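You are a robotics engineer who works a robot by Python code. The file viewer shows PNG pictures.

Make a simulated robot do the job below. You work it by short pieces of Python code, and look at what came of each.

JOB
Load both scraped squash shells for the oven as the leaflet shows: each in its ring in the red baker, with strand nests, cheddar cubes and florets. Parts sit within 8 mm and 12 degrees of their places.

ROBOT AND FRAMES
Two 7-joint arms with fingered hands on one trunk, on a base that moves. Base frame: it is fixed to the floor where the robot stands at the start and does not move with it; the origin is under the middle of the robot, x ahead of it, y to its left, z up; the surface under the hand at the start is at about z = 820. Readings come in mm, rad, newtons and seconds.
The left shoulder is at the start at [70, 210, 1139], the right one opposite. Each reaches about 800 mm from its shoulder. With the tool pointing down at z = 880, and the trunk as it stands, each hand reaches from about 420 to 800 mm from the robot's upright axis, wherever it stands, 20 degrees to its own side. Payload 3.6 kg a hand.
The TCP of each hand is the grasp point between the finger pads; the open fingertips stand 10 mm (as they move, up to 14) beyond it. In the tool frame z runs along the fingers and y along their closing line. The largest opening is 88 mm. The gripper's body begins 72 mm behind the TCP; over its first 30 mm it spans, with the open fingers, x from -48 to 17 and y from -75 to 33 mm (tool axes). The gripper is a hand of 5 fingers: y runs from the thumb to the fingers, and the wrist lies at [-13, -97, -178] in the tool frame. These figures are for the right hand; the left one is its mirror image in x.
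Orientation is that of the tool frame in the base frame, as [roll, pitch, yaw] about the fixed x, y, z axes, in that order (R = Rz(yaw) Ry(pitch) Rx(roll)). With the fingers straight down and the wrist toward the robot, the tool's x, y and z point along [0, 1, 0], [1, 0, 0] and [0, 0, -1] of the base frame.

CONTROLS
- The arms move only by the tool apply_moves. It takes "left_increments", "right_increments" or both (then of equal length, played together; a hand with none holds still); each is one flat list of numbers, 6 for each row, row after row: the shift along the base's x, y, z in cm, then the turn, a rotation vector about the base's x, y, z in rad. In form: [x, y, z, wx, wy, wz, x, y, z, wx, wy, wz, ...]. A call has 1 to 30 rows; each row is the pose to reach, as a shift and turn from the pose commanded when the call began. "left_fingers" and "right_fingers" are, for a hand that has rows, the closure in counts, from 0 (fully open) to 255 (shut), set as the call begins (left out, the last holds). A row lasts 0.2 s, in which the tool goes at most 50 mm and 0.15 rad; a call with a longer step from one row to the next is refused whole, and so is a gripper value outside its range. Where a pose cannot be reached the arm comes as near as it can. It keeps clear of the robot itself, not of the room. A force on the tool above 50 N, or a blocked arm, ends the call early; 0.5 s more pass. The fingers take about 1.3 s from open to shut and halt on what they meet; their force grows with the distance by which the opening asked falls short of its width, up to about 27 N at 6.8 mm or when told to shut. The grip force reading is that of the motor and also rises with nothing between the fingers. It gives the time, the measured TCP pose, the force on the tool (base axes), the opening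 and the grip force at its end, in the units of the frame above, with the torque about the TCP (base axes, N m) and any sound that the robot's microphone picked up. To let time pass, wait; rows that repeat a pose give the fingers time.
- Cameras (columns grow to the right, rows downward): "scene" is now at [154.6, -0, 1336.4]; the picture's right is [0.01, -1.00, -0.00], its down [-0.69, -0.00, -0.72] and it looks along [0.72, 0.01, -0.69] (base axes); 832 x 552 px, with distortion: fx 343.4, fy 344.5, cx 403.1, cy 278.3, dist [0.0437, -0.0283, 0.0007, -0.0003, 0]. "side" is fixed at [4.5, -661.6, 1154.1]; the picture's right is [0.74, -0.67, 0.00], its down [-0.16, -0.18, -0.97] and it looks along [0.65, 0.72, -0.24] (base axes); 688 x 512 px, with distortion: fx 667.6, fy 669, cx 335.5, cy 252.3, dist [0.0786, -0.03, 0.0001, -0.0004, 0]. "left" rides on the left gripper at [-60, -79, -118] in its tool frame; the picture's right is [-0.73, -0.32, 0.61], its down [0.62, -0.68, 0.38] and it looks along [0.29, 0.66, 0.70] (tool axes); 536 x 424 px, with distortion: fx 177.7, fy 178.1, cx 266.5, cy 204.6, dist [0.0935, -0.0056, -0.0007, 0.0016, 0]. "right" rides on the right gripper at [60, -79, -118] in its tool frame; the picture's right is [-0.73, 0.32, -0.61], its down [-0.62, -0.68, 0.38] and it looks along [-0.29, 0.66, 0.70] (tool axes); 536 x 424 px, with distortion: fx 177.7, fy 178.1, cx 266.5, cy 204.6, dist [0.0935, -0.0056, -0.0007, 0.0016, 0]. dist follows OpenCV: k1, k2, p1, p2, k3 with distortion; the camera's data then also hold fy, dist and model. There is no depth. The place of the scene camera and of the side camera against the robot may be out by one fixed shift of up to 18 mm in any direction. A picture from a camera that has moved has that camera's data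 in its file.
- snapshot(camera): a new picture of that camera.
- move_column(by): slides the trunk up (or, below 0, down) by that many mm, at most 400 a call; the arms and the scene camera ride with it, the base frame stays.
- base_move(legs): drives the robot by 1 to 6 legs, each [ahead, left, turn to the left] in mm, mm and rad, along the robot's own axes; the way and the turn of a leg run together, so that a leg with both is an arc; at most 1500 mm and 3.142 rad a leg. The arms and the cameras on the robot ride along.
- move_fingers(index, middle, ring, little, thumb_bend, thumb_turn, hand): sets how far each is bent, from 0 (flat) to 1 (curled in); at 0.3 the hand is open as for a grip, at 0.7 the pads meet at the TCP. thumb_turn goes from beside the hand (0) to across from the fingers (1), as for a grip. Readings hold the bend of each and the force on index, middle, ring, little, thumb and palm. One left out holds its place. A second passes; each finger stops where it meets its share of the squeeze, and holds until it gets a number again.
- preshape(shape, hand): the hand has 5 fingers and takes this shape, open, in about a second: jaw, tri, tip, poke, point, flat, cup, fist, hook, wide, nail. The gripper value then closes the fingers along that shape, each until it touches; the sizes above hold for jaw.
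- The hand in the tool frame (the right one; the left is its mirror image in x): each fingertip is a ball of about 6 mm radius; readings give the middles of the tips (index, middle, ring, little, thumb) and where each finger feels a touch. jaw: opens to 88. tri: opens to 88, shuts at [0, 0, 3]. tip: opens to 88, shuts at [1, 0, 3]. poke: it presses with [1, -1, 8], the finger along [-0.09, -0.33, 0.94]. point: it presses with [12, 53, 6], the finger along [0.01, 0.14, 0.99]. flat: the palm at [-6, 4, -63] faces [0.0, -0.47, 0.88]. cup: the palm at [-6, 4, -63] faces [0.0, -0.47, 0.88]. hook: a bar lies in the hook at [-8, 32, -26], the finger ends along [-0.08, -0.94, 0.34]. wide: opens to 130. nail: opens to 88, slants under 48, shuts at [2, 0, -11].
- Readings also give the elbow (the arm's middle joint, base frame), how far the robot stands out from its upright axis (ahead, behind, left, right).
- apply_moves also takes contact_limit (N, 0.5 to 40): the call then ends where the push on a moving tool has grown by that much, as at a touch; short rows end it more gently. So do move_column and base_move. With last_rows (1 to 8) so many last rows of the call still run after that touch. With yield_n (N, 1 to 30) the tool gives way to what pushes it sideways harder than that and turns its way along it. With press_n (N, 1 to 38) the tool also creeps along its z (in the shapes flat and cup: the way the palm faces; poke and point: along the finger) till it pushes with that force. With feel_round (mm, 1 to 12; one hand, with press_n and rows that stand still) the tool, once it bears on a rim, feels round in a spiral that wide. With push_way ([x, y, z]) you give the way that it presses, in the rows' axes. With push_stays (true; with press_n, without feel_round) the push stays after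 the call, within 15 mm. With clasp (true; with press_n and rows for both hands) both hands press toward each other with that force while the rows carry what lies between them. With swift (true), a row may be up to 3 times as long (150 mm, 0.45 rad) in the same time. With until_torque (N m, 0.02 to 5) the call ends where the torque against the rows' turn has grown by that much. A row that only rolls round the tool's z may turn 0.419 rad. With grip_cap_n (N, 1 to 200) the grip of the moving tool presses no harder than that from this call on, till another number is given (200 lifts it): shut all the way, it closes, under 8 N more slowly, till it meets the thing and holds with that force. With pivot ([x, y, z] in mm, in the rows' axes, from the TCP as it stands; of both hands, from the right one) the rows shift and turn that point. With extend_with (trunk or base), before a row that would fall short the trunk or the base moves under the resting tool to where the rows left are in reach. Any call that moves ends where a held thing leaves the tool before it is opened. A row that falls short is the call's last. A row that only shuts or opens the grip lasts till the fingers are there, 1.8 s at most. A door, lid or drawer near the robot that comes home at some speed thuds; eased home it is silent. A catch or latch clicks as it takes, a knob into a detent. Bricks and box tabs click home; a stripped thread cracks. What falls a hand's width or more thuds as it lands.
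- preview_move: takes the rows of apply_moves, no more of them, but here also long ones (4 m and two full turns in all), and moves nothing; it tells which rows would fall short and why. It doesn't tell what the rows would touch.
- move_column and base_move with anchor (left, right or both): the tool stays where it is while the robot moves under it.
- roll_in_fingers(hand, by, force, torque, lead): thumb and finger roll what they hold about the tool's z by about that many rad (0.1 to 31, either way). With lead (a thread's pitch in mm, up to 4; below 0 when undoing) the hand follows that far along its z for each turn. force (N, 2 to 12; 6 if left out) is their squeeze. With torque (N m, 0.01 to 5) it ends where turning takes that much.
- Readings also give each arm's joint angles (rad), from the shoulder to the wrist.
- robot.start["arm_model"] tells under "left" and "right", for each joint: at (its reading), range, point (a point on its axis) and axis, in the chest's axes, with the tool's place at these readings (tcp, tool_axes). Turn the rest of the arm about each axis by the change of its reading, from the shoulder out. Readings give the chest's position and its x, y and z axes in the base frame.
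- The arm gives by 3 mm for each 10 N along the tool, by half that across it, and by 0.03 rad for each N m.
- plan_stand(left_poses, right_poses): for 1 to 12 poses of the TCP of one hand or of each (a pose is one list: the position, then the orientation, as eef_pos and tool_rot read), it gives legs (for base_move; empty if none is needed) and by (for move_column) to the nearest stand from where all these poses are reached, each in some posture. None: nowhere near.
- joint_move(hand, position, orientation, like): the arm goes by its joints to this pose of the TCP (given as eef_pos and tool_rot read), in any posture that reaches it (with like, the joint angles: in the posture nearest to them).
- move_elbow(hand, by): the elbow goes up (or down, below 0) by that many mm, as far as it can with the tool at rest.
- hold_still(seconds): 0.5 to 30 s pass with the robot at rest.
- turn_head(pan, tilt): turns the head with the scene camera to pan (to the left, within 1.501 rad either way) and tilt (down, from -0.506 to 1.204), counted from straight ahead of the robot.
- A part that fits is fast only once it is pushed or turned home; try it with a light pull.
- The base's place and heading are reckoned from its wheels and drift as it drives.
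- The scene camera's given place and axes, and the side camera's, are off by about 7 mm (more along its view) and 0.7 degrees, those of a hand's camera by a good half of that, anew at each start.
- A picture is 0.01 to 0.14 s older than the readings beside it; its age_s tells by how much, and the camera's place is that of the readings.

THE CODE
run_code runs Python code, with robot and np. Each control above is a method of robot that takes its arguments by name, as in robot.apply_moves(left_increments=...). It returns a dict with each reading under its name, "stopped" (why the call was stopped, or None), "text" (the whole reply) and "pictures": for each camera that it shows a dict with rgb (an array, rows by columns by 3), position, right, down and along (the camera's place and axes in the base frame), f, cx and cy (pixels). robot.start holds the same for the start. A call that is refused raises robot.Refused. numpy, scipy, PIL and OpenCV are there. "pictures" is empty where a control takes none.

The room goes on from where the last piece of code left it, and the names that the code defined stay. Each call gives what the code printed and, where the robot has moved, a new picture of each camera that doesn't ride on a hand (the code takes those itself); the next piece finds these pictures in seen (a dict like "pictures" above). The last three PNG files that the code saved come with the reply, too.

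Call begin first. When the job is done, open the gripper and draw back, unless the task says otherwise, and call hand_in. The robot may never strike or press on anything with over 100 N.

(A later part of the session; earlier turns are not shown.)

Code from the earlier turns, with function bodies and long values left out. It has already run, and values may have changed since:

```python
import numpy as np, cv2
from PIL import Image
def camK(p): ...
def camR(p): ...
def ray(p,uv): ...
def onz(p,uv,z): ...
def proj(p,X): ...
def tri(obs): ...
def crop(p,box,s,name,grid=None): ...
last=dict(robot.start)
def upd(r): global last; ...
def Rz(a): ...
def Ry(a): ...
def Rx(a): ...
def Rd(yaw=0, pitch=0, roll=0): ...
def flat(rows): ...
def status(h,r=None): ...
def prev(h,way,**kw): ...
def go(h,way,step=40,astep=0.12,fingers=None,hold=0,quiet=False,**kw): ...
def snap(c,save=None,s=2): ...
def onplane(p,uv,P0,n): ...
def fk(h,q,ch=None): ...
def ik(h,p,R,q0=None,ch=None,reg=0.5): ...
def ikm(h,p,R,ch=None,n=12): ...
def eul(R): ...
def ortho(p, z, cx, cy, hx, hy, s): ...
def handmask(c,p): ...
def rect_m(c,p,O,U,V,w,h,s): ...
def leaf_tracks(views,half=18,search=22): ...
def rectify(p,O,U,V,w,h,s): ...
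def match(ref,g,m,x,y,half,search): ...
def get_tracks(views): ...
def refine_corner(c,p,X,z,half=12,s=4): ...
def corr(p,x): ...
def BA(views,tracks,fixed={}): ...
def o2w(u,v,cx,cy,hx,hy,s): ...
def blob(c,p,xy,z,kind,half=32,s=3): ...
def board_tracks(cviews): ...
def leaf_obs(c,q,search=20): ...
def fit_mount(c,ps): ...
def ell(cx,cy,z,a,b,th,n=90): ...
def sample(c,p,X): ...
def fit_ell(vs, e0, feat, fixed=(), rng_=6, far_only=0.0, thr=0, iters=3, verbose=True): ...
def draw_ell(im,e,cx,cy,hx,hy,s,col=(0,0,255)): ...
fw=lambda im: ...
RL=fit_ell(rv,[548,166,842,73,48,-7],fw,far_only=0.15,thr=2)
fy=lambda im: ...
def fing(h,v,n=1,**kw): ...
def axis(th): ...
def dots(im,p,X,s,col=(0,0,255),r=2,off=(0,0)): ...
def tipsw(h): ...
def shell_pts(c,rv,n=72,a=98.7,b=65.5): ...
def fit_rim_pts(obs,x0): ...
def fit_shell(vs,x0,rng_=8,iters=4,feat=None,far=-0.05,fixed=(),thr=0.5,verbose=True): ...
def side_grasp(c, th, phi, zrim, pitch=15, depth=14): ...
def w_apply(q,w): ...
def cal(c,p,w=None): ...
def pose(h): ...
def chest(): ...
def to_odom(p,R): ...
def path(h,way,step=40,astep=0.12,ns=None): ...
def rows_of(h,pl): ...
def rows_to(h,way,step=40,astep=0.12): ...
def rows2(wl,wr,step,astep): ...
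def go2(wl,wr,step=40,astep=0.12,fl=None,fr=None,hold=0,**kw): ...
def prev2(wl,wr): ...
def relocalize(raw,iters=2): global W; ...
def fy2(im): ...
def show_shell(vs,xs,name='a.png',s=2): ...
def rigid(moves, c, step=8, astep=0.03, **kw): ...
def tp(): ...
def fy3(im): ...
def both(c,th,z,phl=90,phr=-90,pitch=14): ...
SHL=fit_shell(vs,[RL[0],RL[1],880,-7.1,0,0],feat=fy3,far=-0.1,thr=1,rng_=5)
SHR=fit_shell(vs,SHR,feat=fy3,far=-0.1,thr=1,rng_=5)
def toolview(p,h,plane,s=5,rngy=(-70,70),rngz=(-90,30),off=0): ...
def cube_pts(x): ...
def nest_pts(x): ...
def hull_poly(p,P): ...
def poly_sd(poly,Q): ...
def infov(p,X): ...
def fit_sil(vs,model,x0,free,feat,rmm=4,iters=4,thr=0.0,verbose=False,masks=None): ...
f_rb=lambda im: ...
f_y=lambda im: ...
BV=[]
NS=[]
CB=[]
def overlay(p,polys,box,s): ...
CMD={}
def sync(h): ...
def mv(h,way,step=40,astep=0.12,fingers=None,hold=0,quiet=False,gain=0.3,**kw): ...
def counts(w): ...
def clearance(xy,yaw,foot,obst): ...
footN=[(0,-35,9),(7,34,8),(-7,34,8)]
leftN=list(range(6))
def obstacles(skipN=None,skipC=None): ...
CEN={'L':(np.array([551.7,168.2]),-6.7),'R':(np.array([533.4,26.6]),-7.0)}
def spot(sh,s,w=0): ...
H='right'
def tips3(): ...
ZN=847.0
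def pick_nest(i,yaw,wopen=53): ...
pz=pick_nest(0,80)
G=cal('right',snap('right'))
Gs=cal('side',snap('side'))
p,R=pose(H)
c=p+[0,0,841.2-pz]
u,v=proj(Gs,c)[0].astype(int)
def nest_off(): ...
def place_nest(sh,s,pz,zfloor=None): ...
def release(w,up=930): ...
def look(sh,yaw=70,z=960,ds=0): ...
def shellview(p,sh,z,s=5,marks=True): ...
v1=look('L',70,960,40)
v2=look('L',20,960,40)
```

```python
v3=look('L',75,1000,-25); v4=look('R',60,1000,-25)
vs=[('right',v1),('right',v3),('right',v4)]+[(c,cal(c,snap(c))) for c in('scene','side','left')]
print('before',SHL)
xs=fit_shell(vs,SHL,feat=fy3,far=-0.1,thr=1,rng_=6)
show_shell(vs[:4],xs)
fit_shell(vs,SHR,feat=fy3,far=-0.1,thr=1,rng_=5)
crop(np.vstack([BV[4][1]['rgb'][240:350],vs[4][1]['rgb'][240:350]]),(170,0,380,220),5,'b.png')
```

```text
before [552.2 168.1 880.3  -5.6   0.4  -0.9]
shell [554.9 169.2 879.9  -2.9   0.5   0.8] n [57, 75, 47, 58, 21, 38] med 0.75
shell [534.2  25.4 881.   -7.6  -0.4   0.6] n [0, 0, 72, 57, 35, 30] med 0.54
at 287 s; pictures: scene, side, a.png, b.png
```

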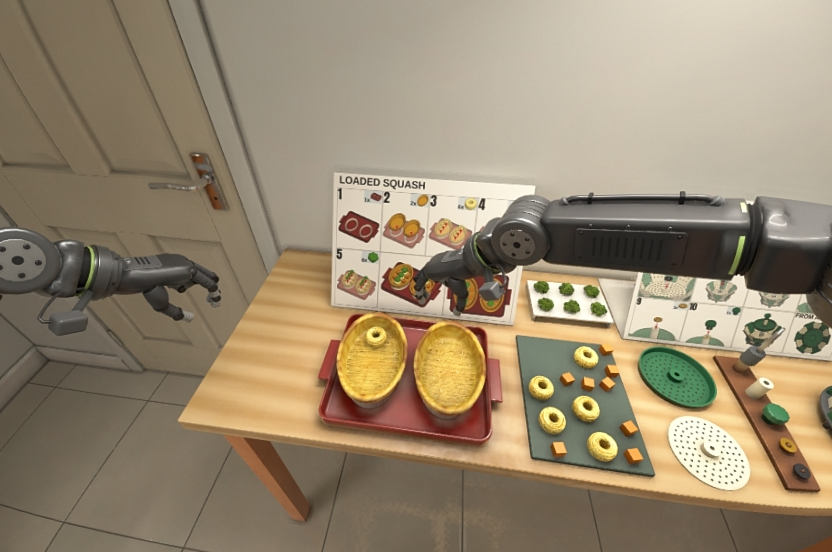

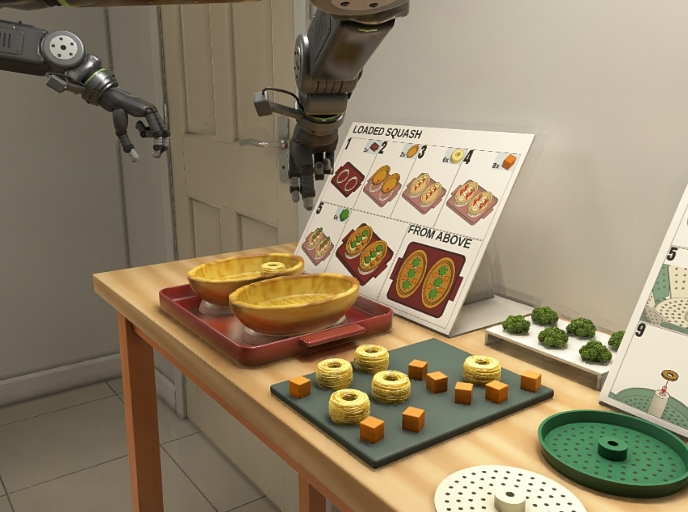

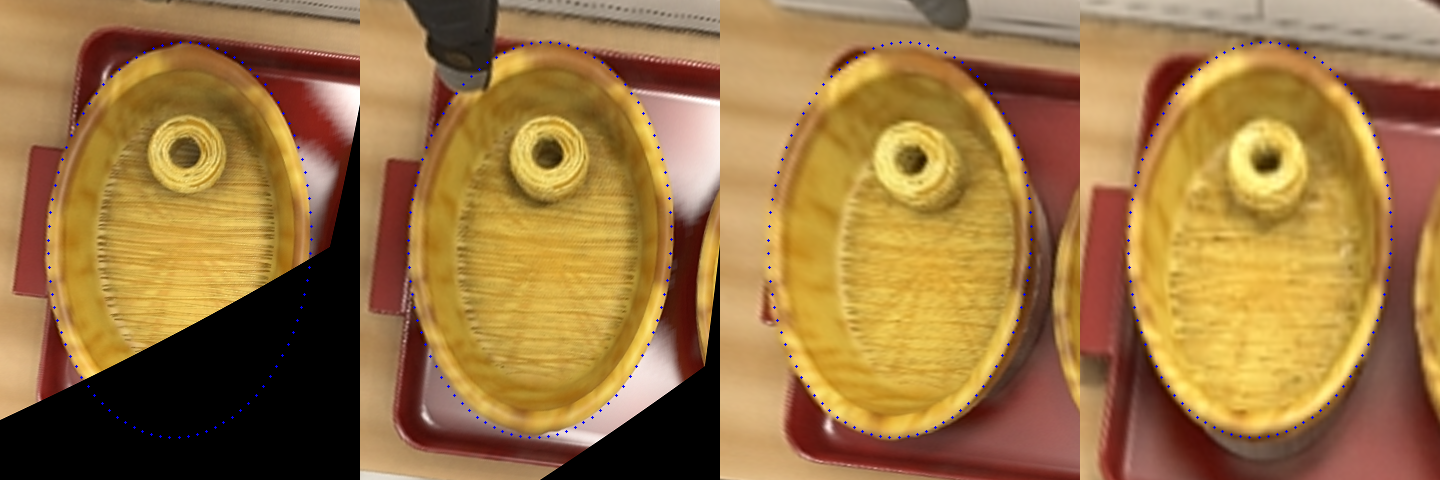

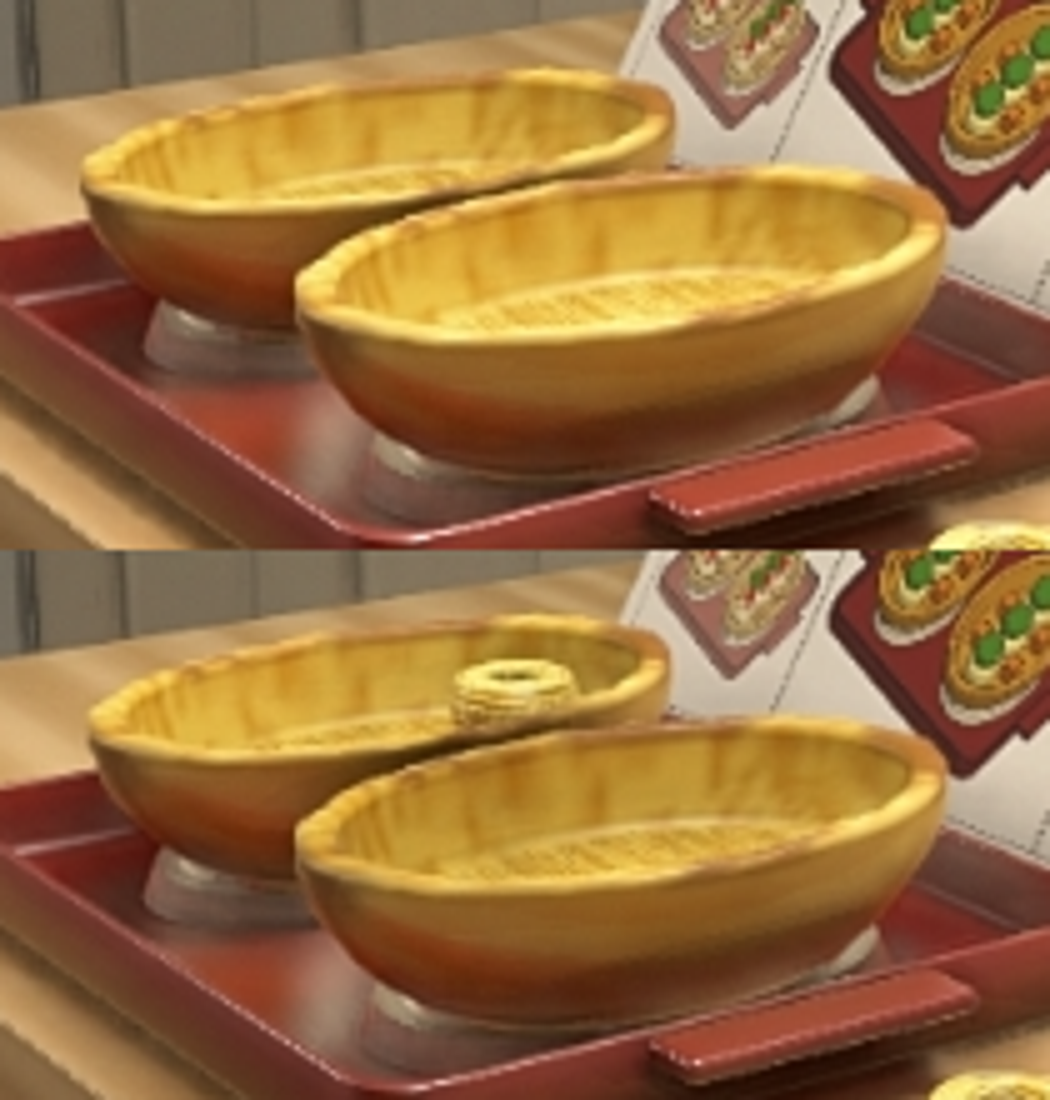

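```python
def rim_pinch_pose(x,phi,depth=10,pitch=0):
    a,b=89.5,59.8; t=np.radians(phi); loc=np.array([a*np.cos(t),b*np.sin(t),0]); n=np.array([np.cos(t)/a,np.sin(t)/b,0])
    R=Rd(x[3]+np.degrees(np.arctan2(n[1],n[0])),pitch)
    return np.r_[x[:2],879.5-depth]+Rz(x[3])@loc-3*R[:,2],R
cur=np.array([554.3,169.4,880,-2.9]); tgt=np.array([RL[0],RL[1],880,-7.1])
P0,Rp0=rim_pinch_pose(cur,58,pitch=-5); P1,Rp1=rim_pinch_pose(tgt,58,pitch=-5); print(P0,P1,P1-P0)
mv(H,[(P0+[0,0,60],Rp0,30),(P0+[0,0,25],Rp0,15)],fingers=counts(22),hold=1)
r=mv(H,[(P0,Rp0)],step=4,contact_limit=2); print(tips3())
if not r['stopped']:
    mv(H,[(None,None)],fingers=255,grip_cap_n=5,hold=2); print(tips3())
    p,R=CMD[H]
    mv(H,[(p+(P1-P0)*1.1,Rp1)],step=1,astep=0.015,hold=3); print(tips3(),last['right_mean force'])
    release(20)
v3=look('L',75,1000,-25); v4=look('R',60,1000,-25)
vs=[('right',v3),('right',v4)]+[(c,cal(c,snap(c))) for c in('scene','side','left')]
SHL=fit_shell(vs,SHL,feat=fy3,far=-0.1,thr=1,rng_=6)
Image.fromarray(np.hstack([shellview(v3,'L',877,4),shellview(v4,'L',877,4)])).save('a.png')
```

```text
[604.3 217.9 872.5] [604.8 212.9 872.5] [ 0.4 -5.   0. ]
right t=289.4 pos=[604.6 217.  897.8] z=[-0.042, -0.08, -0.996] yaw=64.5 F=[0.8, 0.0, 0.1] T=[0.01, 0.03, 0.01] w=23.5 gf=0.0 ff=[0.1, 0.1, 0.0, 0.1, 0.1, 0.0] stopped=None
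right t=291.3 pos=[603.5 217.9 872.5] z=[-0.041, -0.077, -0.996] yaw=64.5 F=[1.3, 0.3, -0.2] T=[0.0, 0.02, -0.01] w=23.5 gf=0.1 ff=[0.0, 0.0, 0.0, 0.1, 0.0, 0.0] stopped=None
[[7.2, 17.3, 2.9], [-6.6, 17.5, 3.0], [0.9, -17.4, 2.2]]
right t=293.2 pos=[603.  217.8 872.1] z=[-0.042, -0.08, -0.996] yaw=64.5 F=[-0.6, -0.4, 0.1] T=[-0.01, 0.02, 0.0] w=5.3 gf=5.2 ff=[1.7, 2.6, 0.0, 0.0, 4.6, 0.1] stopped=None
[[7.0, 7.9, 2.5], [-8.0, 7.5, 4.0], [0.3, -9.5, 1.8]]
right t=295.1 pos=[605.5 212.2 871.8] z=[-0.04, -0.078, -0.996] yaw=60.0 F=[1.0, -0.2, -0.4] T=[-0.05, 0.0, 0.04] w=5.3 gf=5.0 ff=[2.0, 3.0, 0.0, 0.0, 4.5, 0.0] stopped=None
[[6.9, 9.7, 2.7], [-8.0, 7.5, 4.0], [0.3, -9.5, 1.8]] [0.64, 0.35, 0.05]
right t=297.0 pos=[605.1 212.4 871.9] z=[-0.04, -0.078, -0.996] yaw=60.0 F=[0.2, -1.1, -0.7] T=[-0.02, -0.03, 0.0] w=21.1 gf=0.0 ff=[0.1, 0.1, 0.0, 0.0, 0.1, 0.1] stopped=None
    [[6.6, 16.5, 2.7], [-7.8, 16.8, 2.6], [-1.8, -17.5, 2.0]]
shell [553.8 167.4 879.5  -6.1   0.2  -0.5] n [75, 48, 57, 24, 37] med 0.57
at 302 s; pictures: scene, side, a.png
```

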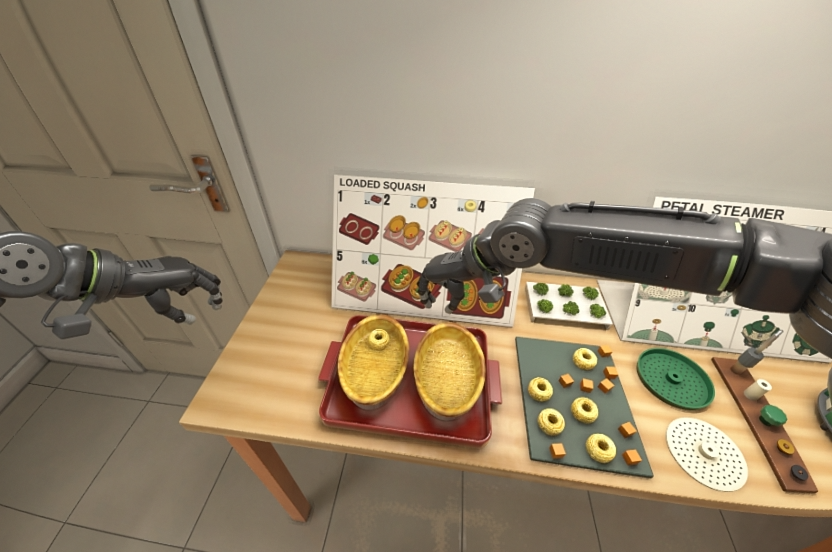

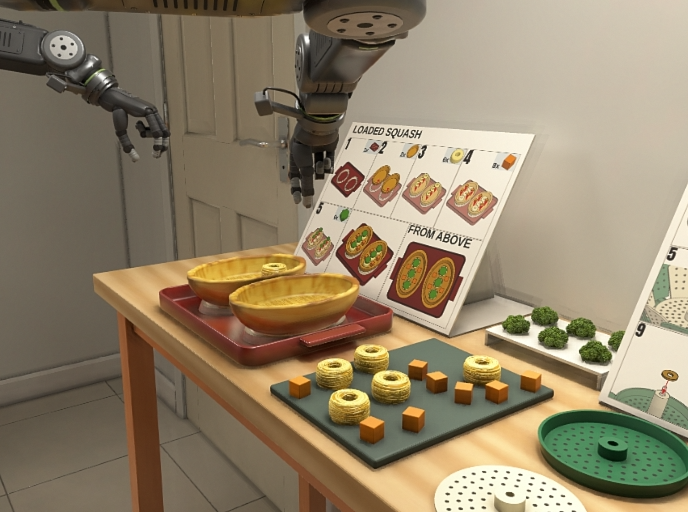

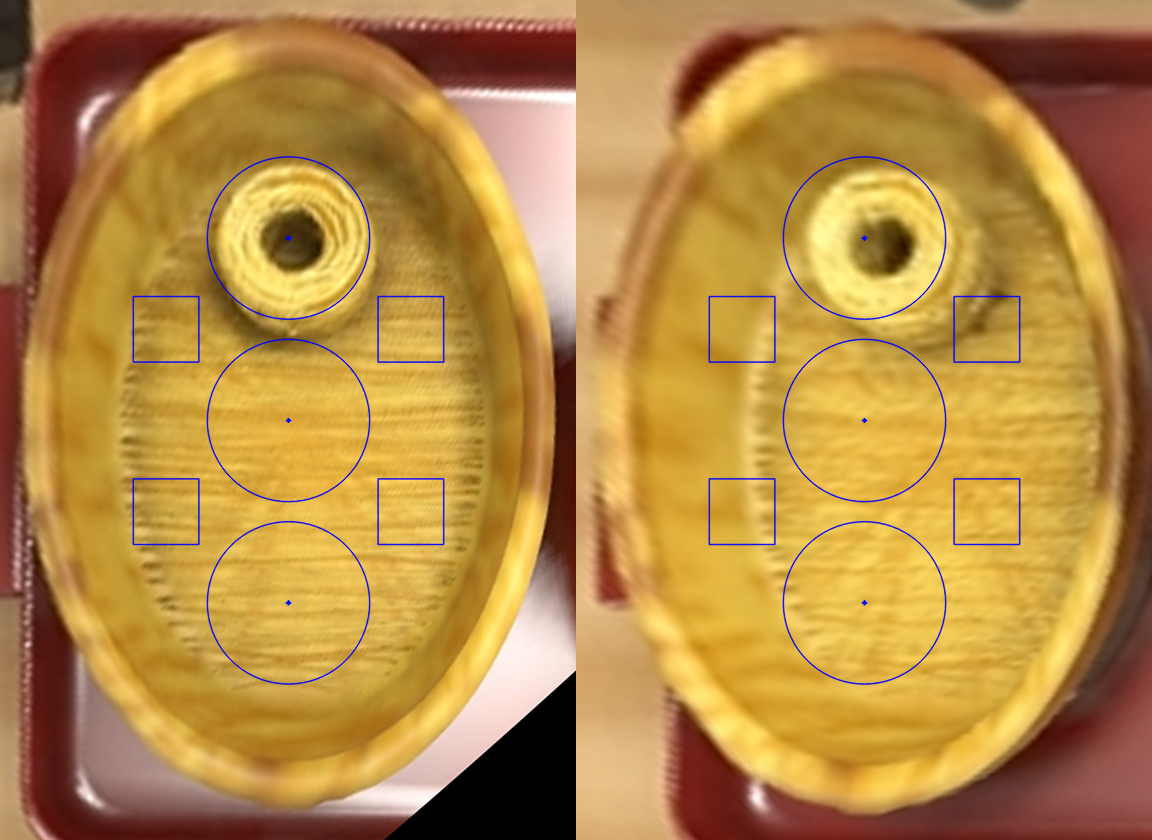

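```python
CEN['L']=(np.array([552.8,167.8]),-6.4); CEN['R']=(np.array([533.6,26.2]),-7.2); leftN.remove(0)
ZN=848.0
def place_nest(sh,s,pz,zf=853.5):
    yaw=CEN[sh][1]+90+(6*np.sign(s)); R=Rd(yaw); off=R@nest_off(); xy=spot(sh,s)-off[:2]; print('off',nest_off(),'xy',xy)
    dz=pz-830.5
    mv(H,[((xy[0],xy[1],930),R,35),((xy[0],xy[1],zf+dz+32),R,15)],hold=1,quiet=True)
    r=mv(H,[((xy[0],xy[1],zf+dz+6),R)],step=5,contact_limit=2.5,quiet=True)
    if not r['stopped']: r=mv(H,[((xy[0],xy[1],zf+dz-3),R)],step=1,contact_limit=1.3)
    else: status(H)
    fl=pose(H)[0][2]-dz; print('   ',tips3(),'floor',fl)
    return fl<zf+3.5
def do_nest(i,yaw,sh,s):
    pz=pick_nest(i,yaw)
    if not pz or not 31<last['right_gripper_width']<39: print('pick problem'); return False
    leftN.remove(i)
    if not place_nest(sh,s,pz): print('place problem'); return False
    release(42); return True
ok=do_nest(2,70,'L',-45.6)
if ok:
    v3=look('L',75,1000,-25)
    Image.fromarray(shellview(v3,'L',874,4)).save('a.png')
```

```text
right t=306.7 pos=[ 507.5 -142.3  848.1] z=[-0.001, -0.002, -1.0] yaw=70.0 F=[0.3, 0.1, 0.2] T=[0.0, -0.01, -0.02] w=52.8 gf=0.1 ff=[0.0, 0.0, 0.0, 0.1, 0.0, 0.1] stopped=None
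    [[7.5, 31.9, 2.7], [-7.9, 31.0, 3.4], [-0.1, -32.6, 3.0]]
right t=308.6 pos=[ 507.5 -142.3  848.1] z=[-0.001, -0.002, -1.0] yaw=70.0 F=[-0.4, -0.2, 0.1] T=[0.06, -0.03, 0.01] w=34.5 gf=4.1 ff=[2.2, 2.2, 0.0, 0.0, 4.1, 0.0] stopped=None
    [[7.7, 22.6, 2.5], [-8.5, 22.6, 3.0], [0.3, -25.5, 1.7]]
right t=310.6 pos=[ 508.5 -146.   929.6] z=[0.001, -0.003, -1.0] yaw=70.0 F=[0.2, -1.0, 0.2] T=[0.0, -0.01, 0.0] w=34.9 gf=4.0 ff=[2.3, 2.0, 0.1, 0.0, 4.2, 0.0] stopped=None
    [[7.7, 22.6, 2.5], [-8.5, 22.6, 3.0], [0.3, -25.5, 1.7]]
off [-0.2 -0.9  0. ] xy [507.5 173.8]
right t=317.9 pos=[507.9 173.4 872.7] z=[-0.002, 0.004, -1.0] yaw=77.6 F=[0.8, -0.5, 0.1] T=[0.01, -0.01, 0.0] w=34.9 gf=4.1 ff=[2.3, 2.1, 0.0, 0.1, 4.1, 0.1] stopped=stopped in row 7 (right hand): the force on the tool changed by as much as was asked; the commanded pose now lies on the row's line, as far along as the tool got
    [[7.7, 22.6, 2.5], [-8.5, 22.6, 3.0], [0.3, -25.5, 1.7]] floor 855.1
right t=319.7 pos=[507.9 173.3 872.8] z=[-0.002, 0.004, -1.0] yaw=77.6 F=[1.4, -0.2, 0.0] T=[-0.01, 0.01, -0.02] w=42.8 gf=0.1 ff=[0.0, 0.0, 0.0, 0.1, 0.0, 0.0] stopped=None
    [[7.5, 27.1, 2.8], [-8.1, 26.8, 2.7], [-0.1, -28.0, 3.4]]
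at 323 s; pictures: scene, side, a.png
```

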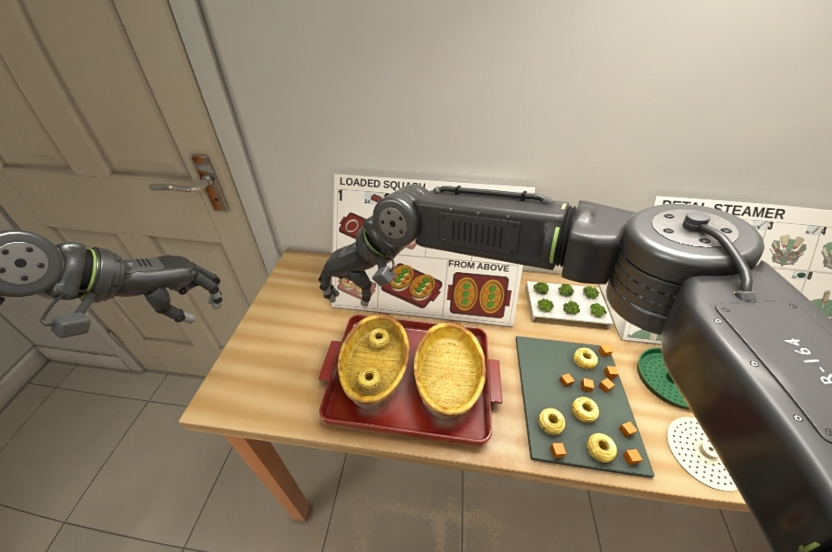

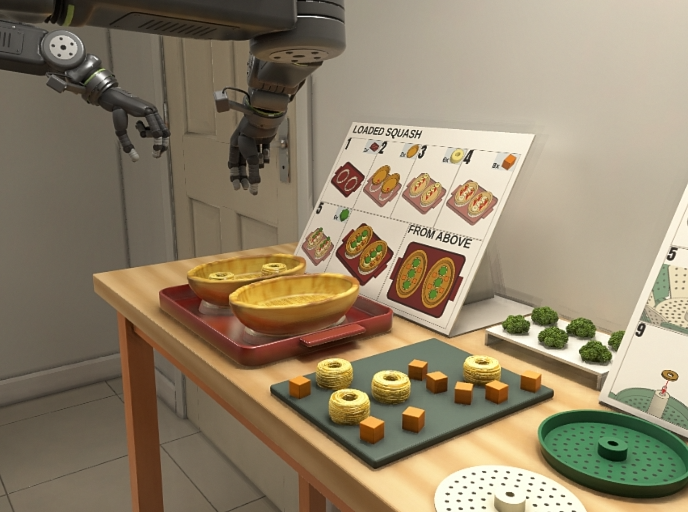

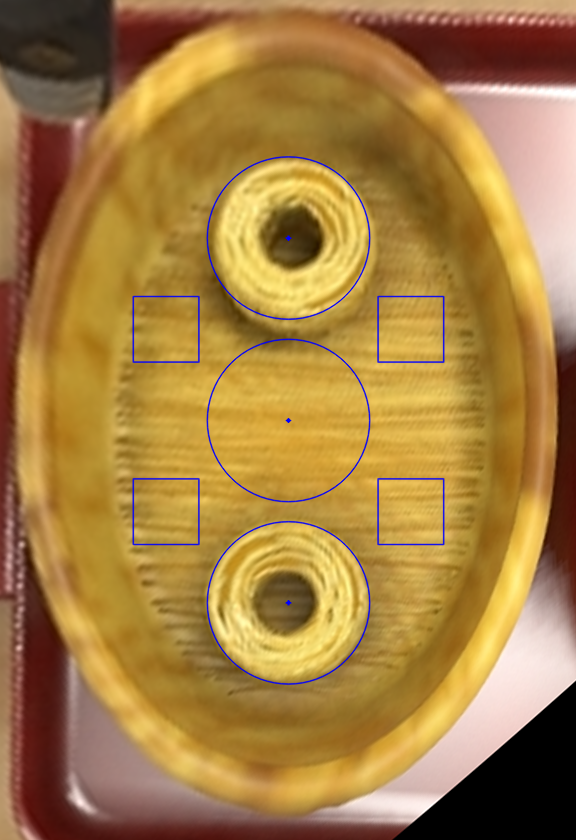

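```python
def place_nest(sh,s,pz,zf=854.3):
    yaw=CEN[sh][1]+90+(6*np.sign(s)); R=Rd(yaw); off=R@nest_off(); xy=spot(sh,s)-off[:2]; print('off',nest_off(),'xy',xy)
    dz=pz-830.5
    mv(H,[((xy[0],xy[1],930),R,35),((xy[0],xy[1],zf+dz+32),R,15)],hold=1,quiet=True)
    r=mv(H,[((xy[0],xy[1],zf+dz+5),R)],step=5,contact_limit=2.5,quiet=True)
    if not r['stopped']: r=mv(H,[((xy[0],xy[1],zf+dz-2),R)],step=1,contact_limit=1.4)
    else: status(H)
    fl=pose(H)[0][2]-dz; print('   ',tips3(),'floor',fl)
    return fl<zf+2.5
ok=do_nest(4,70,'L',0)
if ok:
    v3=look('L',75,1000,-25)
    ok=do_nest(3,70,'R',45.6)
    v4=look('R',75,1000,-25) if ok else v3
    Image.fromarray(np.hstack([shellview(v3,'L',874,4),shellview(v4,'R',874,4)])).save('a.png')
```

```text
right t=328.7 pos=[ 449.4 -147.5  849.5] z=[-0.0, -0.001, -1.0] yaw=69.9 F=[-0.1, -0.3, -0.5] T=[0.02, -0.02, -0.01] w=53.6 gf=0.0 ff=[0.0, 0.0, 0.0, 0.1, 0.0, 0.1] stopped=None
    [[7.4, 32.5, 2.5], [-8.0, 33.3, 3.1], [-0.8, -32.6, 2.5]]
right t=330.4 pos=[ 449.3 -146.8  849. ] z=[-0.001, -0.001, -1.0] yaw=69.9 F=[-0.2, 0.0, -0.4] T=[0.01, 0.0, 0.03] w=34.7 gf=3.9 ff=[2.0, 1.7, 0.0, 0.1, 4.1, 0.0] stopped=None
    [[7.8, 22.0, 3.3], [-7.8, 22.1, 3.1], [-0.1, -25.0, 3.3]]
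right t=332.4 pos=[ 447.4 -146.5  930.3] z=[0.001, -0.002, -1.0] yaw=69.9 F=[0.2, 0.2, -0.1] T=[0.0, 0.0, 0.02] w=35.1 gf=4.1 ff=[2.5, 1.8, 0.0, 0.0, 4.3, 0.1] stopped=None
    [[6.3, 22.1, 3.7], [-7.8, 22.1, 3.1], [1.1, -24.6, 3.5]]
off [-0.1 -0.8  0. ] xy [552.8 168.6]
right t=340.0 pos=[552.3 167.7 872.6] z=[-0.002, -0.002, -1.0] yaw=83.6 F=[-0.4, -0.6, 0.5] T=[0.04, 0.0, 0.0] w=34.4 gf=3.8 ff=[2.3, 2.2, 0.1, 0.1, 4.3, 0.1] stopped=stopped in row 7 (right hand): the force on the tool changed by as much as was asked; the commanded pose now lies on the row's line, as far along as the tool got
    [[6.3, 22.1, 3.7], [-7.8, 22.1, 3.1], [-0.5, -24.5, 2.4]] floor 854.1
right t=341.6 pos=[551.9 167.6 872.2] z=[-0.002, -0.002, -1.0] yaw=83.6 F=[-0.2, -0.5, -1.1] T=[0.0, 0.02, -0.02] w=42.3 gf=0.1 ff=[0.0, 0.0, 0.0, 0.0, 0.0, 0.0] stopped=None
    [[7.2, 26.3, 3.9], [-7.7, 27.5, 2.7], [0.1, -27.7, 3.3]]
right t=350.8 pos=[ 469.6 -212.9  847.7] z=[0.007, 0.005, -1.0] yaw=70.2 F=[0.5, -1.0, 0.4] T=[0.02, 0.02, 0.02] w=53.0 gf=0.0 ff=[0.0, 0.0, 0.1, 0.0, 0.0, 0.1] stopped=None
    [[7.0, 32.4, 4.3], [-7.8, 32.0, 4.2], [0.2, -32.8, 2.8]]
right t=352.4 pos=[ 469.4 -213.   847.4] z=[0.008, 0.005, -1.0] yaw=70.2 F=[0.2, -0.1, 0.3] T=[0.01, 0.01, 0.01] w=34.3 gf=3.3 ff=[1.4, 1.7, 0.0, 0.0, 3.1, 0.0] stopped=None
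    [[7.0, 22.3, 4.0], [-8.2, 22.8, 3.5], [-0.6, -26.2, 2.7]]
right t=354.4 pos=[ 469.4 -212.5  930.6] z=[-0.002, -0.004, -1.0] yaw=69.9 F=[0.2, 0.7, -0.3] T=[-0.01, -0.01, 0.0] w=34.4 gf=4.1 ff=[1.8, 2.0, 0.1, 0.0, 3.6, 0.0] stopped=None
    [[7.0, 22.3, 4.0], [-8.7, 21.8, 2.6], [-0.6, -26.2, 2.7]]
off [-0.8 -1.6  0. ] xy [578.1  22.1]
right t=361.4 pos=[578.4  21.6 872.3] z=[-0.003, -0.005, -1.0] yaw=88.5 F=[0.7, -0.1, -0.5] T=[0.0, 0.0, -0.04] w=35.0 gf=4.0 ff=[2.2, 1.9, 0.0, 0.0, 4.1, 0.0] stopped=stopped in row 7 (right hand): the force on the tool changed by as much as was asked; the commanded pose now lies on the row's line, as far along as the tool got
    [[8.4, 22.0, 2.9], [-7.3, 22.0, 3.2], [0.1, -25.5, 2.3]] floor 855.4
right t=362.8 pos=[578.3  22.  871.8] z=[-0.003, 0.006, -1.0] yaw=89.1 F=[-0.5, -0.7, 0.4] T=[-0.02, -0.02, 0.03] w=41.8 gf=0.1 ff=[0.0, 0.6, 0.0, 0.0, 0.0, 0.0] stopped=None
    [[7.8, 26.6, 2.9], [-8.3, 26.6, 2.8], [-0.4, -27.9, 3.2]]
at 366 s; pictures: scene, side, a.png
```

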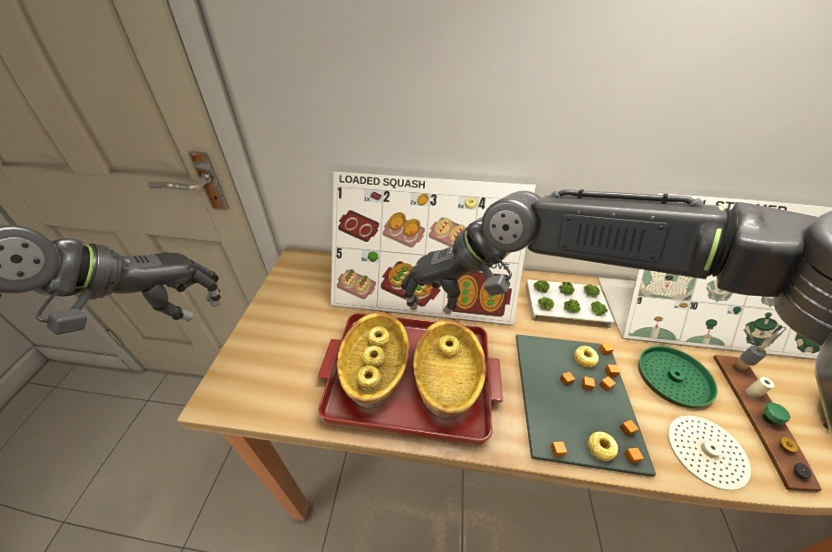

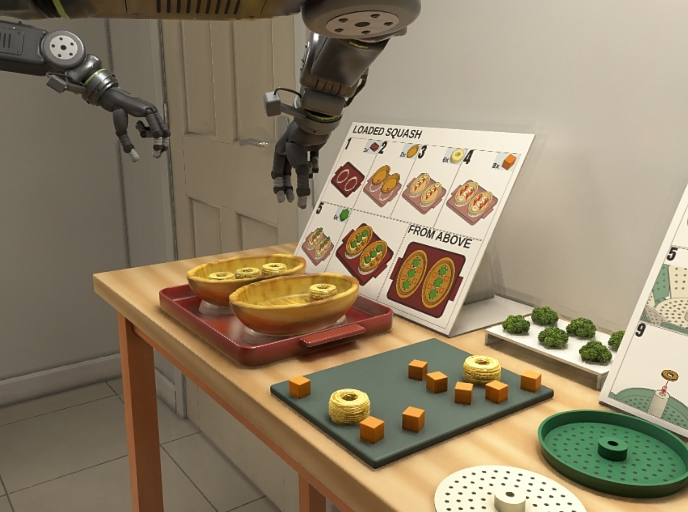

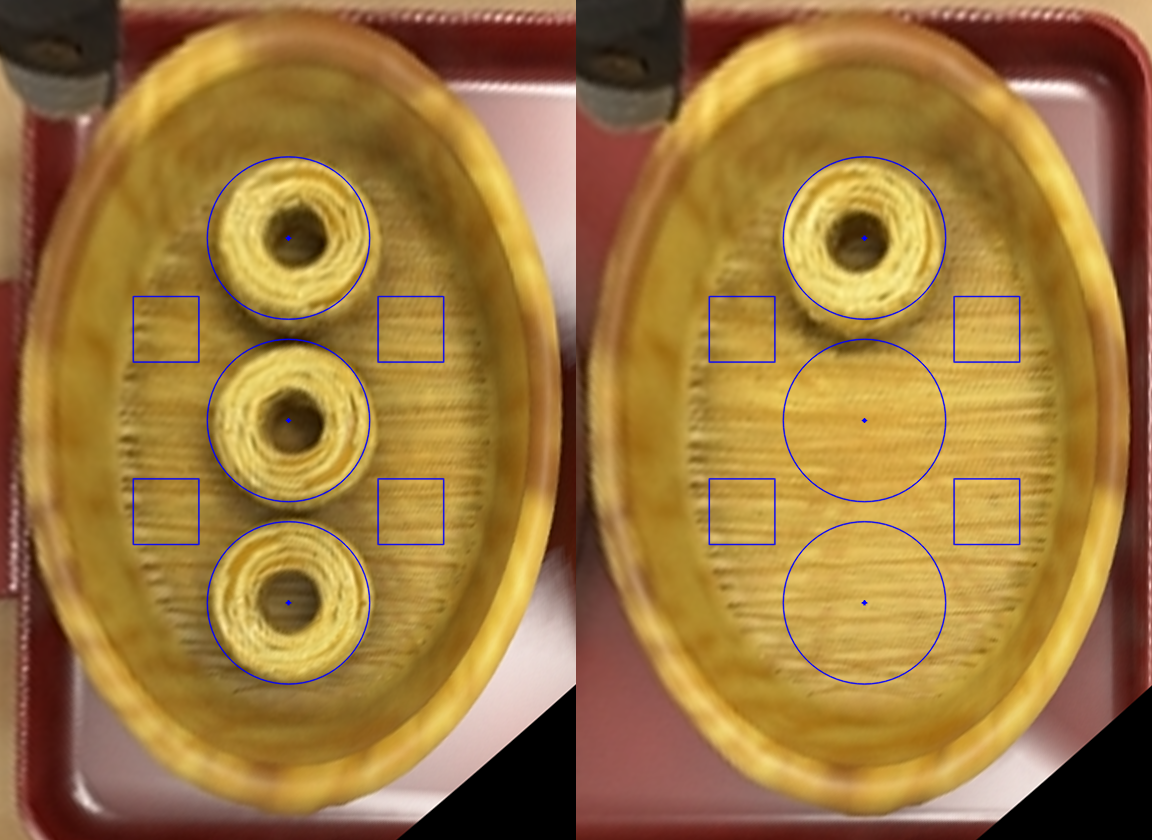

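```python
print([(y,round(clearance(NS[5],y,footN,obstacles(5)))) for y in range(0,100,10)])
r=prev(H,[((NS[5][0],NS[5][1],935),Rd(33)),((NS[5][0],NS[5][1],848),None)])
ok=('short' not in r['text']) and do_nest(5,33,'R',-45.6)
if ok:
    ok=do_nest(1,0,'R',0)
if ok:
    v4=look('R',75,1000,-25); v3=look('L',75,1000,-25)
    Image.fromarray(np.hstack([shellview(v3,'L',874,4),shellview(v4,'R',874,4)])).save('a.png')
    vs=[('right',v3),('right',v4)]+[(c,cal(c,snap(c))) for c in('scene','side')]
    fit_shell(vs,SHL,feat=fy3,far=-0.1,thr=1,rng_=5); fit_shell(vs,SHR,feat=fy3,far=-0.1,thr=1,rng_=5)
```

```text
[(0, 30), (10, 24), (20, 18), (30, 12), (40, 6), (50, 0), (60, -5), (70, -9), (80, -9), (90, -5)]
every row is in reach
right fingertips at the last pose, as now bent (base frame): [[423.0, -192.0, 845.0], [433.0, -205.0, 845.0], [411.0, -234.0, 895.0], [416.0, -243.0, 901.0], [381.0, -229.0, 846.0]]
right t=371.3 pos=[ 405.8 -216.5  847.5] z=[0.0, -0.003, -1.0] yaw=33.2 F=[1.0, -0.2, -0.1] T=[0.02, 0.03, -0.03] w=52.9 gf=0.1 ff=[0.0, 0.0, 0.1, 0.0, 0.0, 0.0] stopped=None
    [[8.3, 33.6, 3.6], [-8.1, 32.8, 2.6], [-0.4, -33.1, 3.0]]
right t=373.0 pos=[ 405.9 -216.5  847.4] z=[0.0, -0.003, -1.0] yaw=33.2 F=[0.4, -0.2, 0.1] T=[0.0, 0.02, 0.03] w=34.0 gf=3.9 ff=[2.5, 1.9, 0.0, 0.0, 4.5, 0.0] stopped=None
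    [[8.1, 23.7, 4.0], [-7.8, 21.6, 4.1], [0.4, -25.2, 3.0]]
right t=375.0 pos=[ 405.9 -215.   930. ] z=[-0.004, -0.0, -1.0] yaw=32.8 F=[0.8, -0.7, -0.3] T=[0.01, 0.0, 0.01] w=33.9 gf=3.9 ff=[2.4, 2.0, 0.0, 0.0, 4.3, 0.0] stopped=None
    [[8.1, 23.7, 4.0], [-7.8, 21.6, 4.1], [0.4, -25.2, 3.0]]
off [ 0.2 -0.8  0. ] xy [488.8  32.6]
right t=381.9 pos=[489.3  33.6 872.9] z=[0.001, 0.0, -1.0] yaw=76.7 F=[-0.1, -1.3, -0.3] T=[-0.01, 0.0, 0.01] w=32.8 gf=4.4 ff=[2.5, 1.9, 0.1, 0.1, 4.4, 0.1] stopped=stopped in row 7 (right hand): the force on the tool changed by as much as was asked; the commanded pose now lies on the row's line, as far along as the tool got
    [[7.7, 22.1, 3.6], [-7.2, 21.6, 4.6], [0.4, -25.2, 3.0]] floor 856.0
right t=383.4 pos=[489.3  33.5 873. ] z=[0.001, 0.0, -1.0] yaw=76.7 F=[0.1, -0.3, -0.5] T=[-0.03, 0.01, 0.0] w=42.4 gf=0.0 ff=[0.1, 0.1, 0.0, 0.0, 0.0, 0.0] stopped=None
    [[7.8, 26.9, 2.6], [-8.3, 27.1, 3.8], [0.4, -28.2, 3.5]]
right t=390.7 pos=[ 576.7 -252.1  848.2] z=[0.001, 0.001, -1.0] yaw=0.1 F=[-0.7, -0.5, 0.1] T=[0.02, -0.04, 0.0] w=52.4 gf=0.0 ff=[0.0, 0.1, 0.1, 0.1, 0.0, 0.1] stopped=None
    [[8.4, 32.4, 3.2], [-7.6, 32.9, 3.4], [-1.3, -33.1, 3.1]]
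right t=392.3 pos=[ 576.4 -252.2  847.9] z=[0.001, 0.001, -1.0] yaw=0.1 F=[0.6, -0.4, -0.6] T=[0.0, -0.01, 0.01] w=33.5 gf=4.0 ff=[2.1, 2.1, 0.1, 0.0, 4.0, 0.0] stopped=None
    [[8.2, 21.9, 3.7], [-7.7, 23.5, 3.1], [0.1, -25.4, 3.0]]
right t=394.7 pos=[ 576.1 -252.3  929.4] z=[0.001, 0.003, -1.0] yaw=0.1 F=[0.3, 1.0, 0.2] T=[0.01, 0.0, -0.01] w=33.4 gf=3.9 ff=[1.9, 1.9, 0.1, 0.0, 3.7, 0.0] stopped=None
    [[8.2, 21.9, 3.7], [-7.7, 23.5, 3.1], [-0.1, -25.3, 1.7]]
off [ 0.1 -0.8  0. ] xy [533.8  27. ]
right t=402.1 pos=[533.5  27.4 872.3] z=[0.002, -0.004, -1.0] yaw=82.5 F=[-0.6, -0.4, 1.4] T=[0.02, 0.04, 0.01] w=33.4 gf=4.0 ff=[2.0, 2.1, 0.0, 0.1, 3.8, 0.0] stopped=stopped in row 7 (right hand): the force on the tool changed by as much as was asked; the commanded pose now lies on the row's line, as far along as the tool got
    [[8.2, 21.9, 3.7], [-8.1, 21.8, 3.9], [-0.1, -25.3, 1.7]] floor 854.9
right t=403.9 pos=[533.5  27.4 872.4] z=[0.003, -0.004, -1.0] yaw=82.5 F=[-0.1, 0.6, 0.2] T=[0.03, 0.02, 0.0] w=42.7 gf=0.1 ff=[0.1, 0.0, 0.0, 0.0, 0.0, 0.1] stopped=None
    [[7.5, 27.6, 3.8], [-8.1, 27.7, 4.3], [0.2, -28.8, 3.0]]
shell [554.8 166.8 878.6  -6.4   0.8   1.4] n [75, 34, 57, 20] med 0.5
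shell [535.2  24.4 879.7  -6.4  -0.4   3.2] n [0, 76, 56, 37] med 0.59
at 409 s; pictures: scene, side, a.png
```

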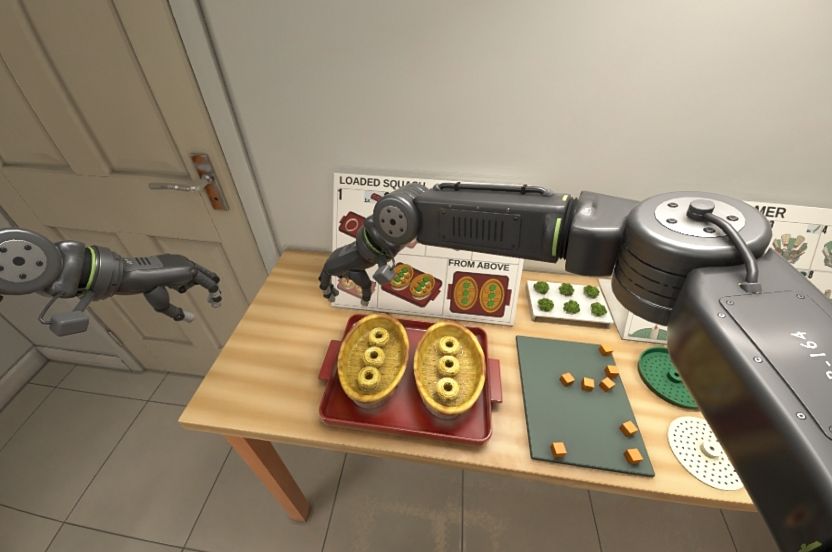

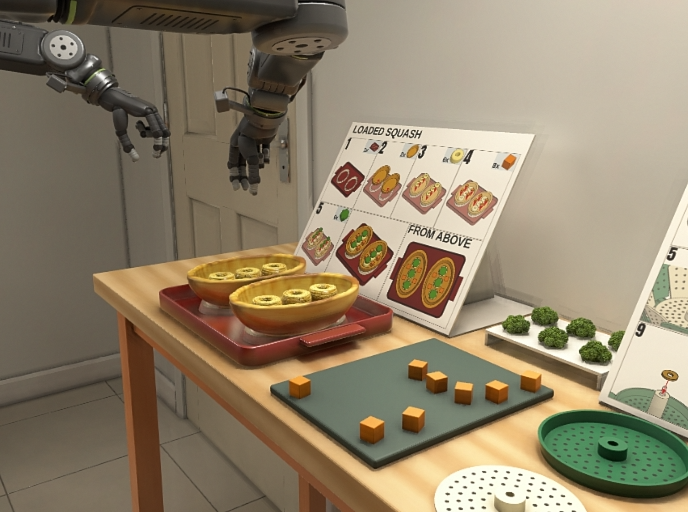

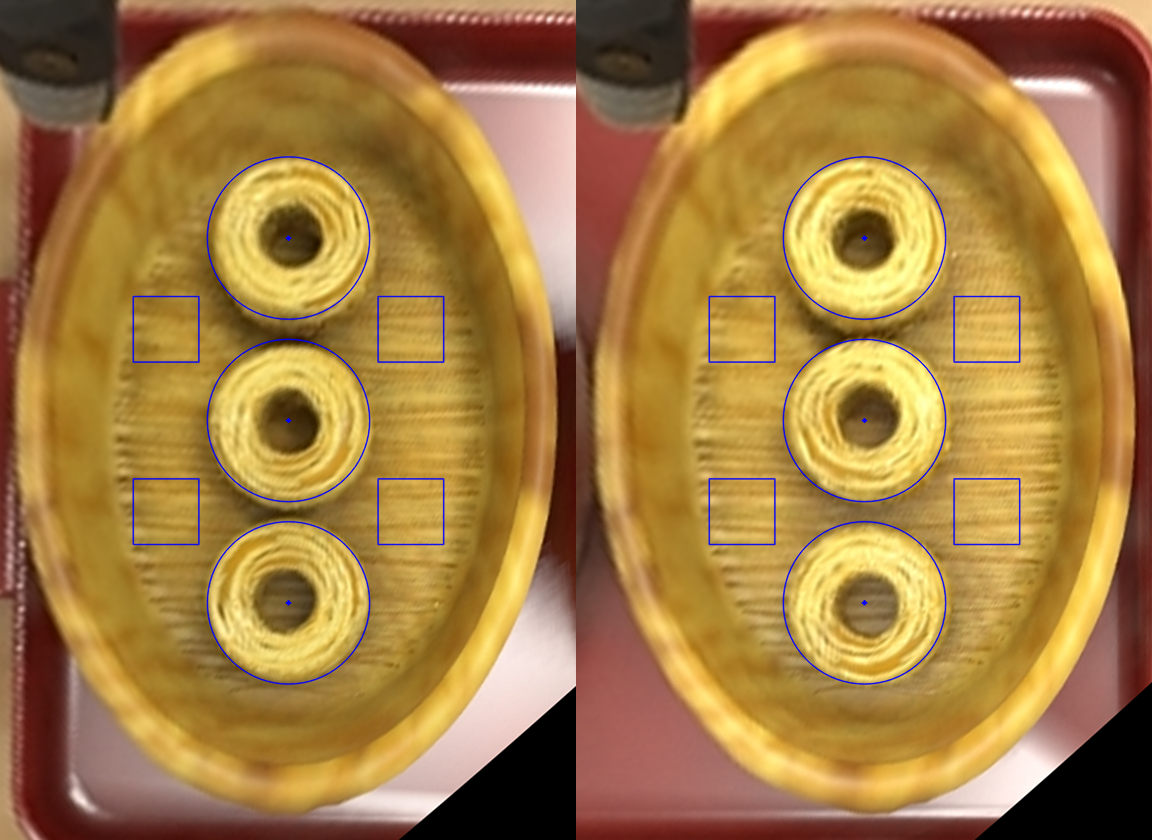

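```python
upd(robot.preshape(shape='tip',hand=H)); sync(H)
BV2=[]
for p,R in [((560,-230,950),Rd(45,0)),((450,-240,950),Rd(45,0)),((620,-330,950),Rd(20,0))]:
    mv(H,[(p,R)],step=40,hold=2,fingers=0,quiet=True); BV2.append(('right',cal('right',snap('right'))))
BV2.append(('side',cal('side',snap('side'))))
for i,x in enumerate(CB):
    print('old',x[:4],end=' new '); x=x.copy(); x[2]=838.9; x[4]=16.2
    CB[i],med=fit_sil(BV2+BV[:4],cube_pts,x,(0,1,3),f_rb,thr=5,verbose=True,rmm=3)
footC=[(0,-22,8),(0,22,8)]
for i in range(8): print(i,CB[i][:2],[(round(y),round(clearance(CB[i],y,footC,obstacles(None,i)))) for y in (CB[i][3],CB[i][3]+90)])
crop(np.vstack([BV[4][1]['rgb'][240:350],BV2[3][1]['rgb'][240:350]]),(170,0,380,220),5,'b.png')
```

```text
old [ 529.2 -198.7  838.4   17.3] new [ 528.7 -199.1  838.9   17.1   16.2] [47, 48, 38, 45, 46, 48, 40] 0.4
old [ 519.8 -234.   838.7  -16.6] new [ 519.2 -234.2  838.9  -18.2   16.2] [48, 21, 44, 48, 48, 48, 47] 0.48
old [ 520.  -269.3  838.6   28.3] new [ 519.7 -269.4  838.9   28.4   16.2] [47, 42, 48, 48, 48, 37] 0.6
old [ 547.8 -291.2  838.5   -2.5] new [ 547.5 -291.6  838.9   -3.9   16.2] [48, 48, 48, 31, 48, 48] 0.44
old [ 597.1 -301.   839.     8.6] new [ 596.7 -300.9  838.9   10.7   16.2] [48, 44, 48, 47] 0.35
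old [ 436.9 -273.4  839.7   20. ] new [ 437.9 -272.8  838.9   19.2   16.2] [48, 48, 48, 34, 48, 48] 0.51
old [ 393.9 -260.1  839.1    6.7] new [ 393.9 -259.9  838.9    7.    16.2] [48, 48, 48, 32] 0.4
old [ 400.8 -143.5  839.1    3.7] new [ 401.  -143.3  838.9    3.1   16.2] [48, 47, 48, 48] 0.38
0 [ 528.7 -199.1] [(17, 11), (107, 2)]
1 [ 519.2 -234.2] [(-18, 15), (72, -5)]
2 [ 519.7 -269.4] [(28, 12), (118, -2)]
3 [ 547.5 -291.6] [(-4, 2), (86, 10)]
4 [ 596.7 -300.9] [(11, 11), (101, 27)]
5 [ 437.9 -272.8] [(19, 11), (109, 18)]
6 [ 393.9 -259.9] [(7, 8), (97, 23)]
7 [ 401.  -143.3] [(3, 97), (93, 76)]
at 417 s; pictures: scene, side, b.png
```

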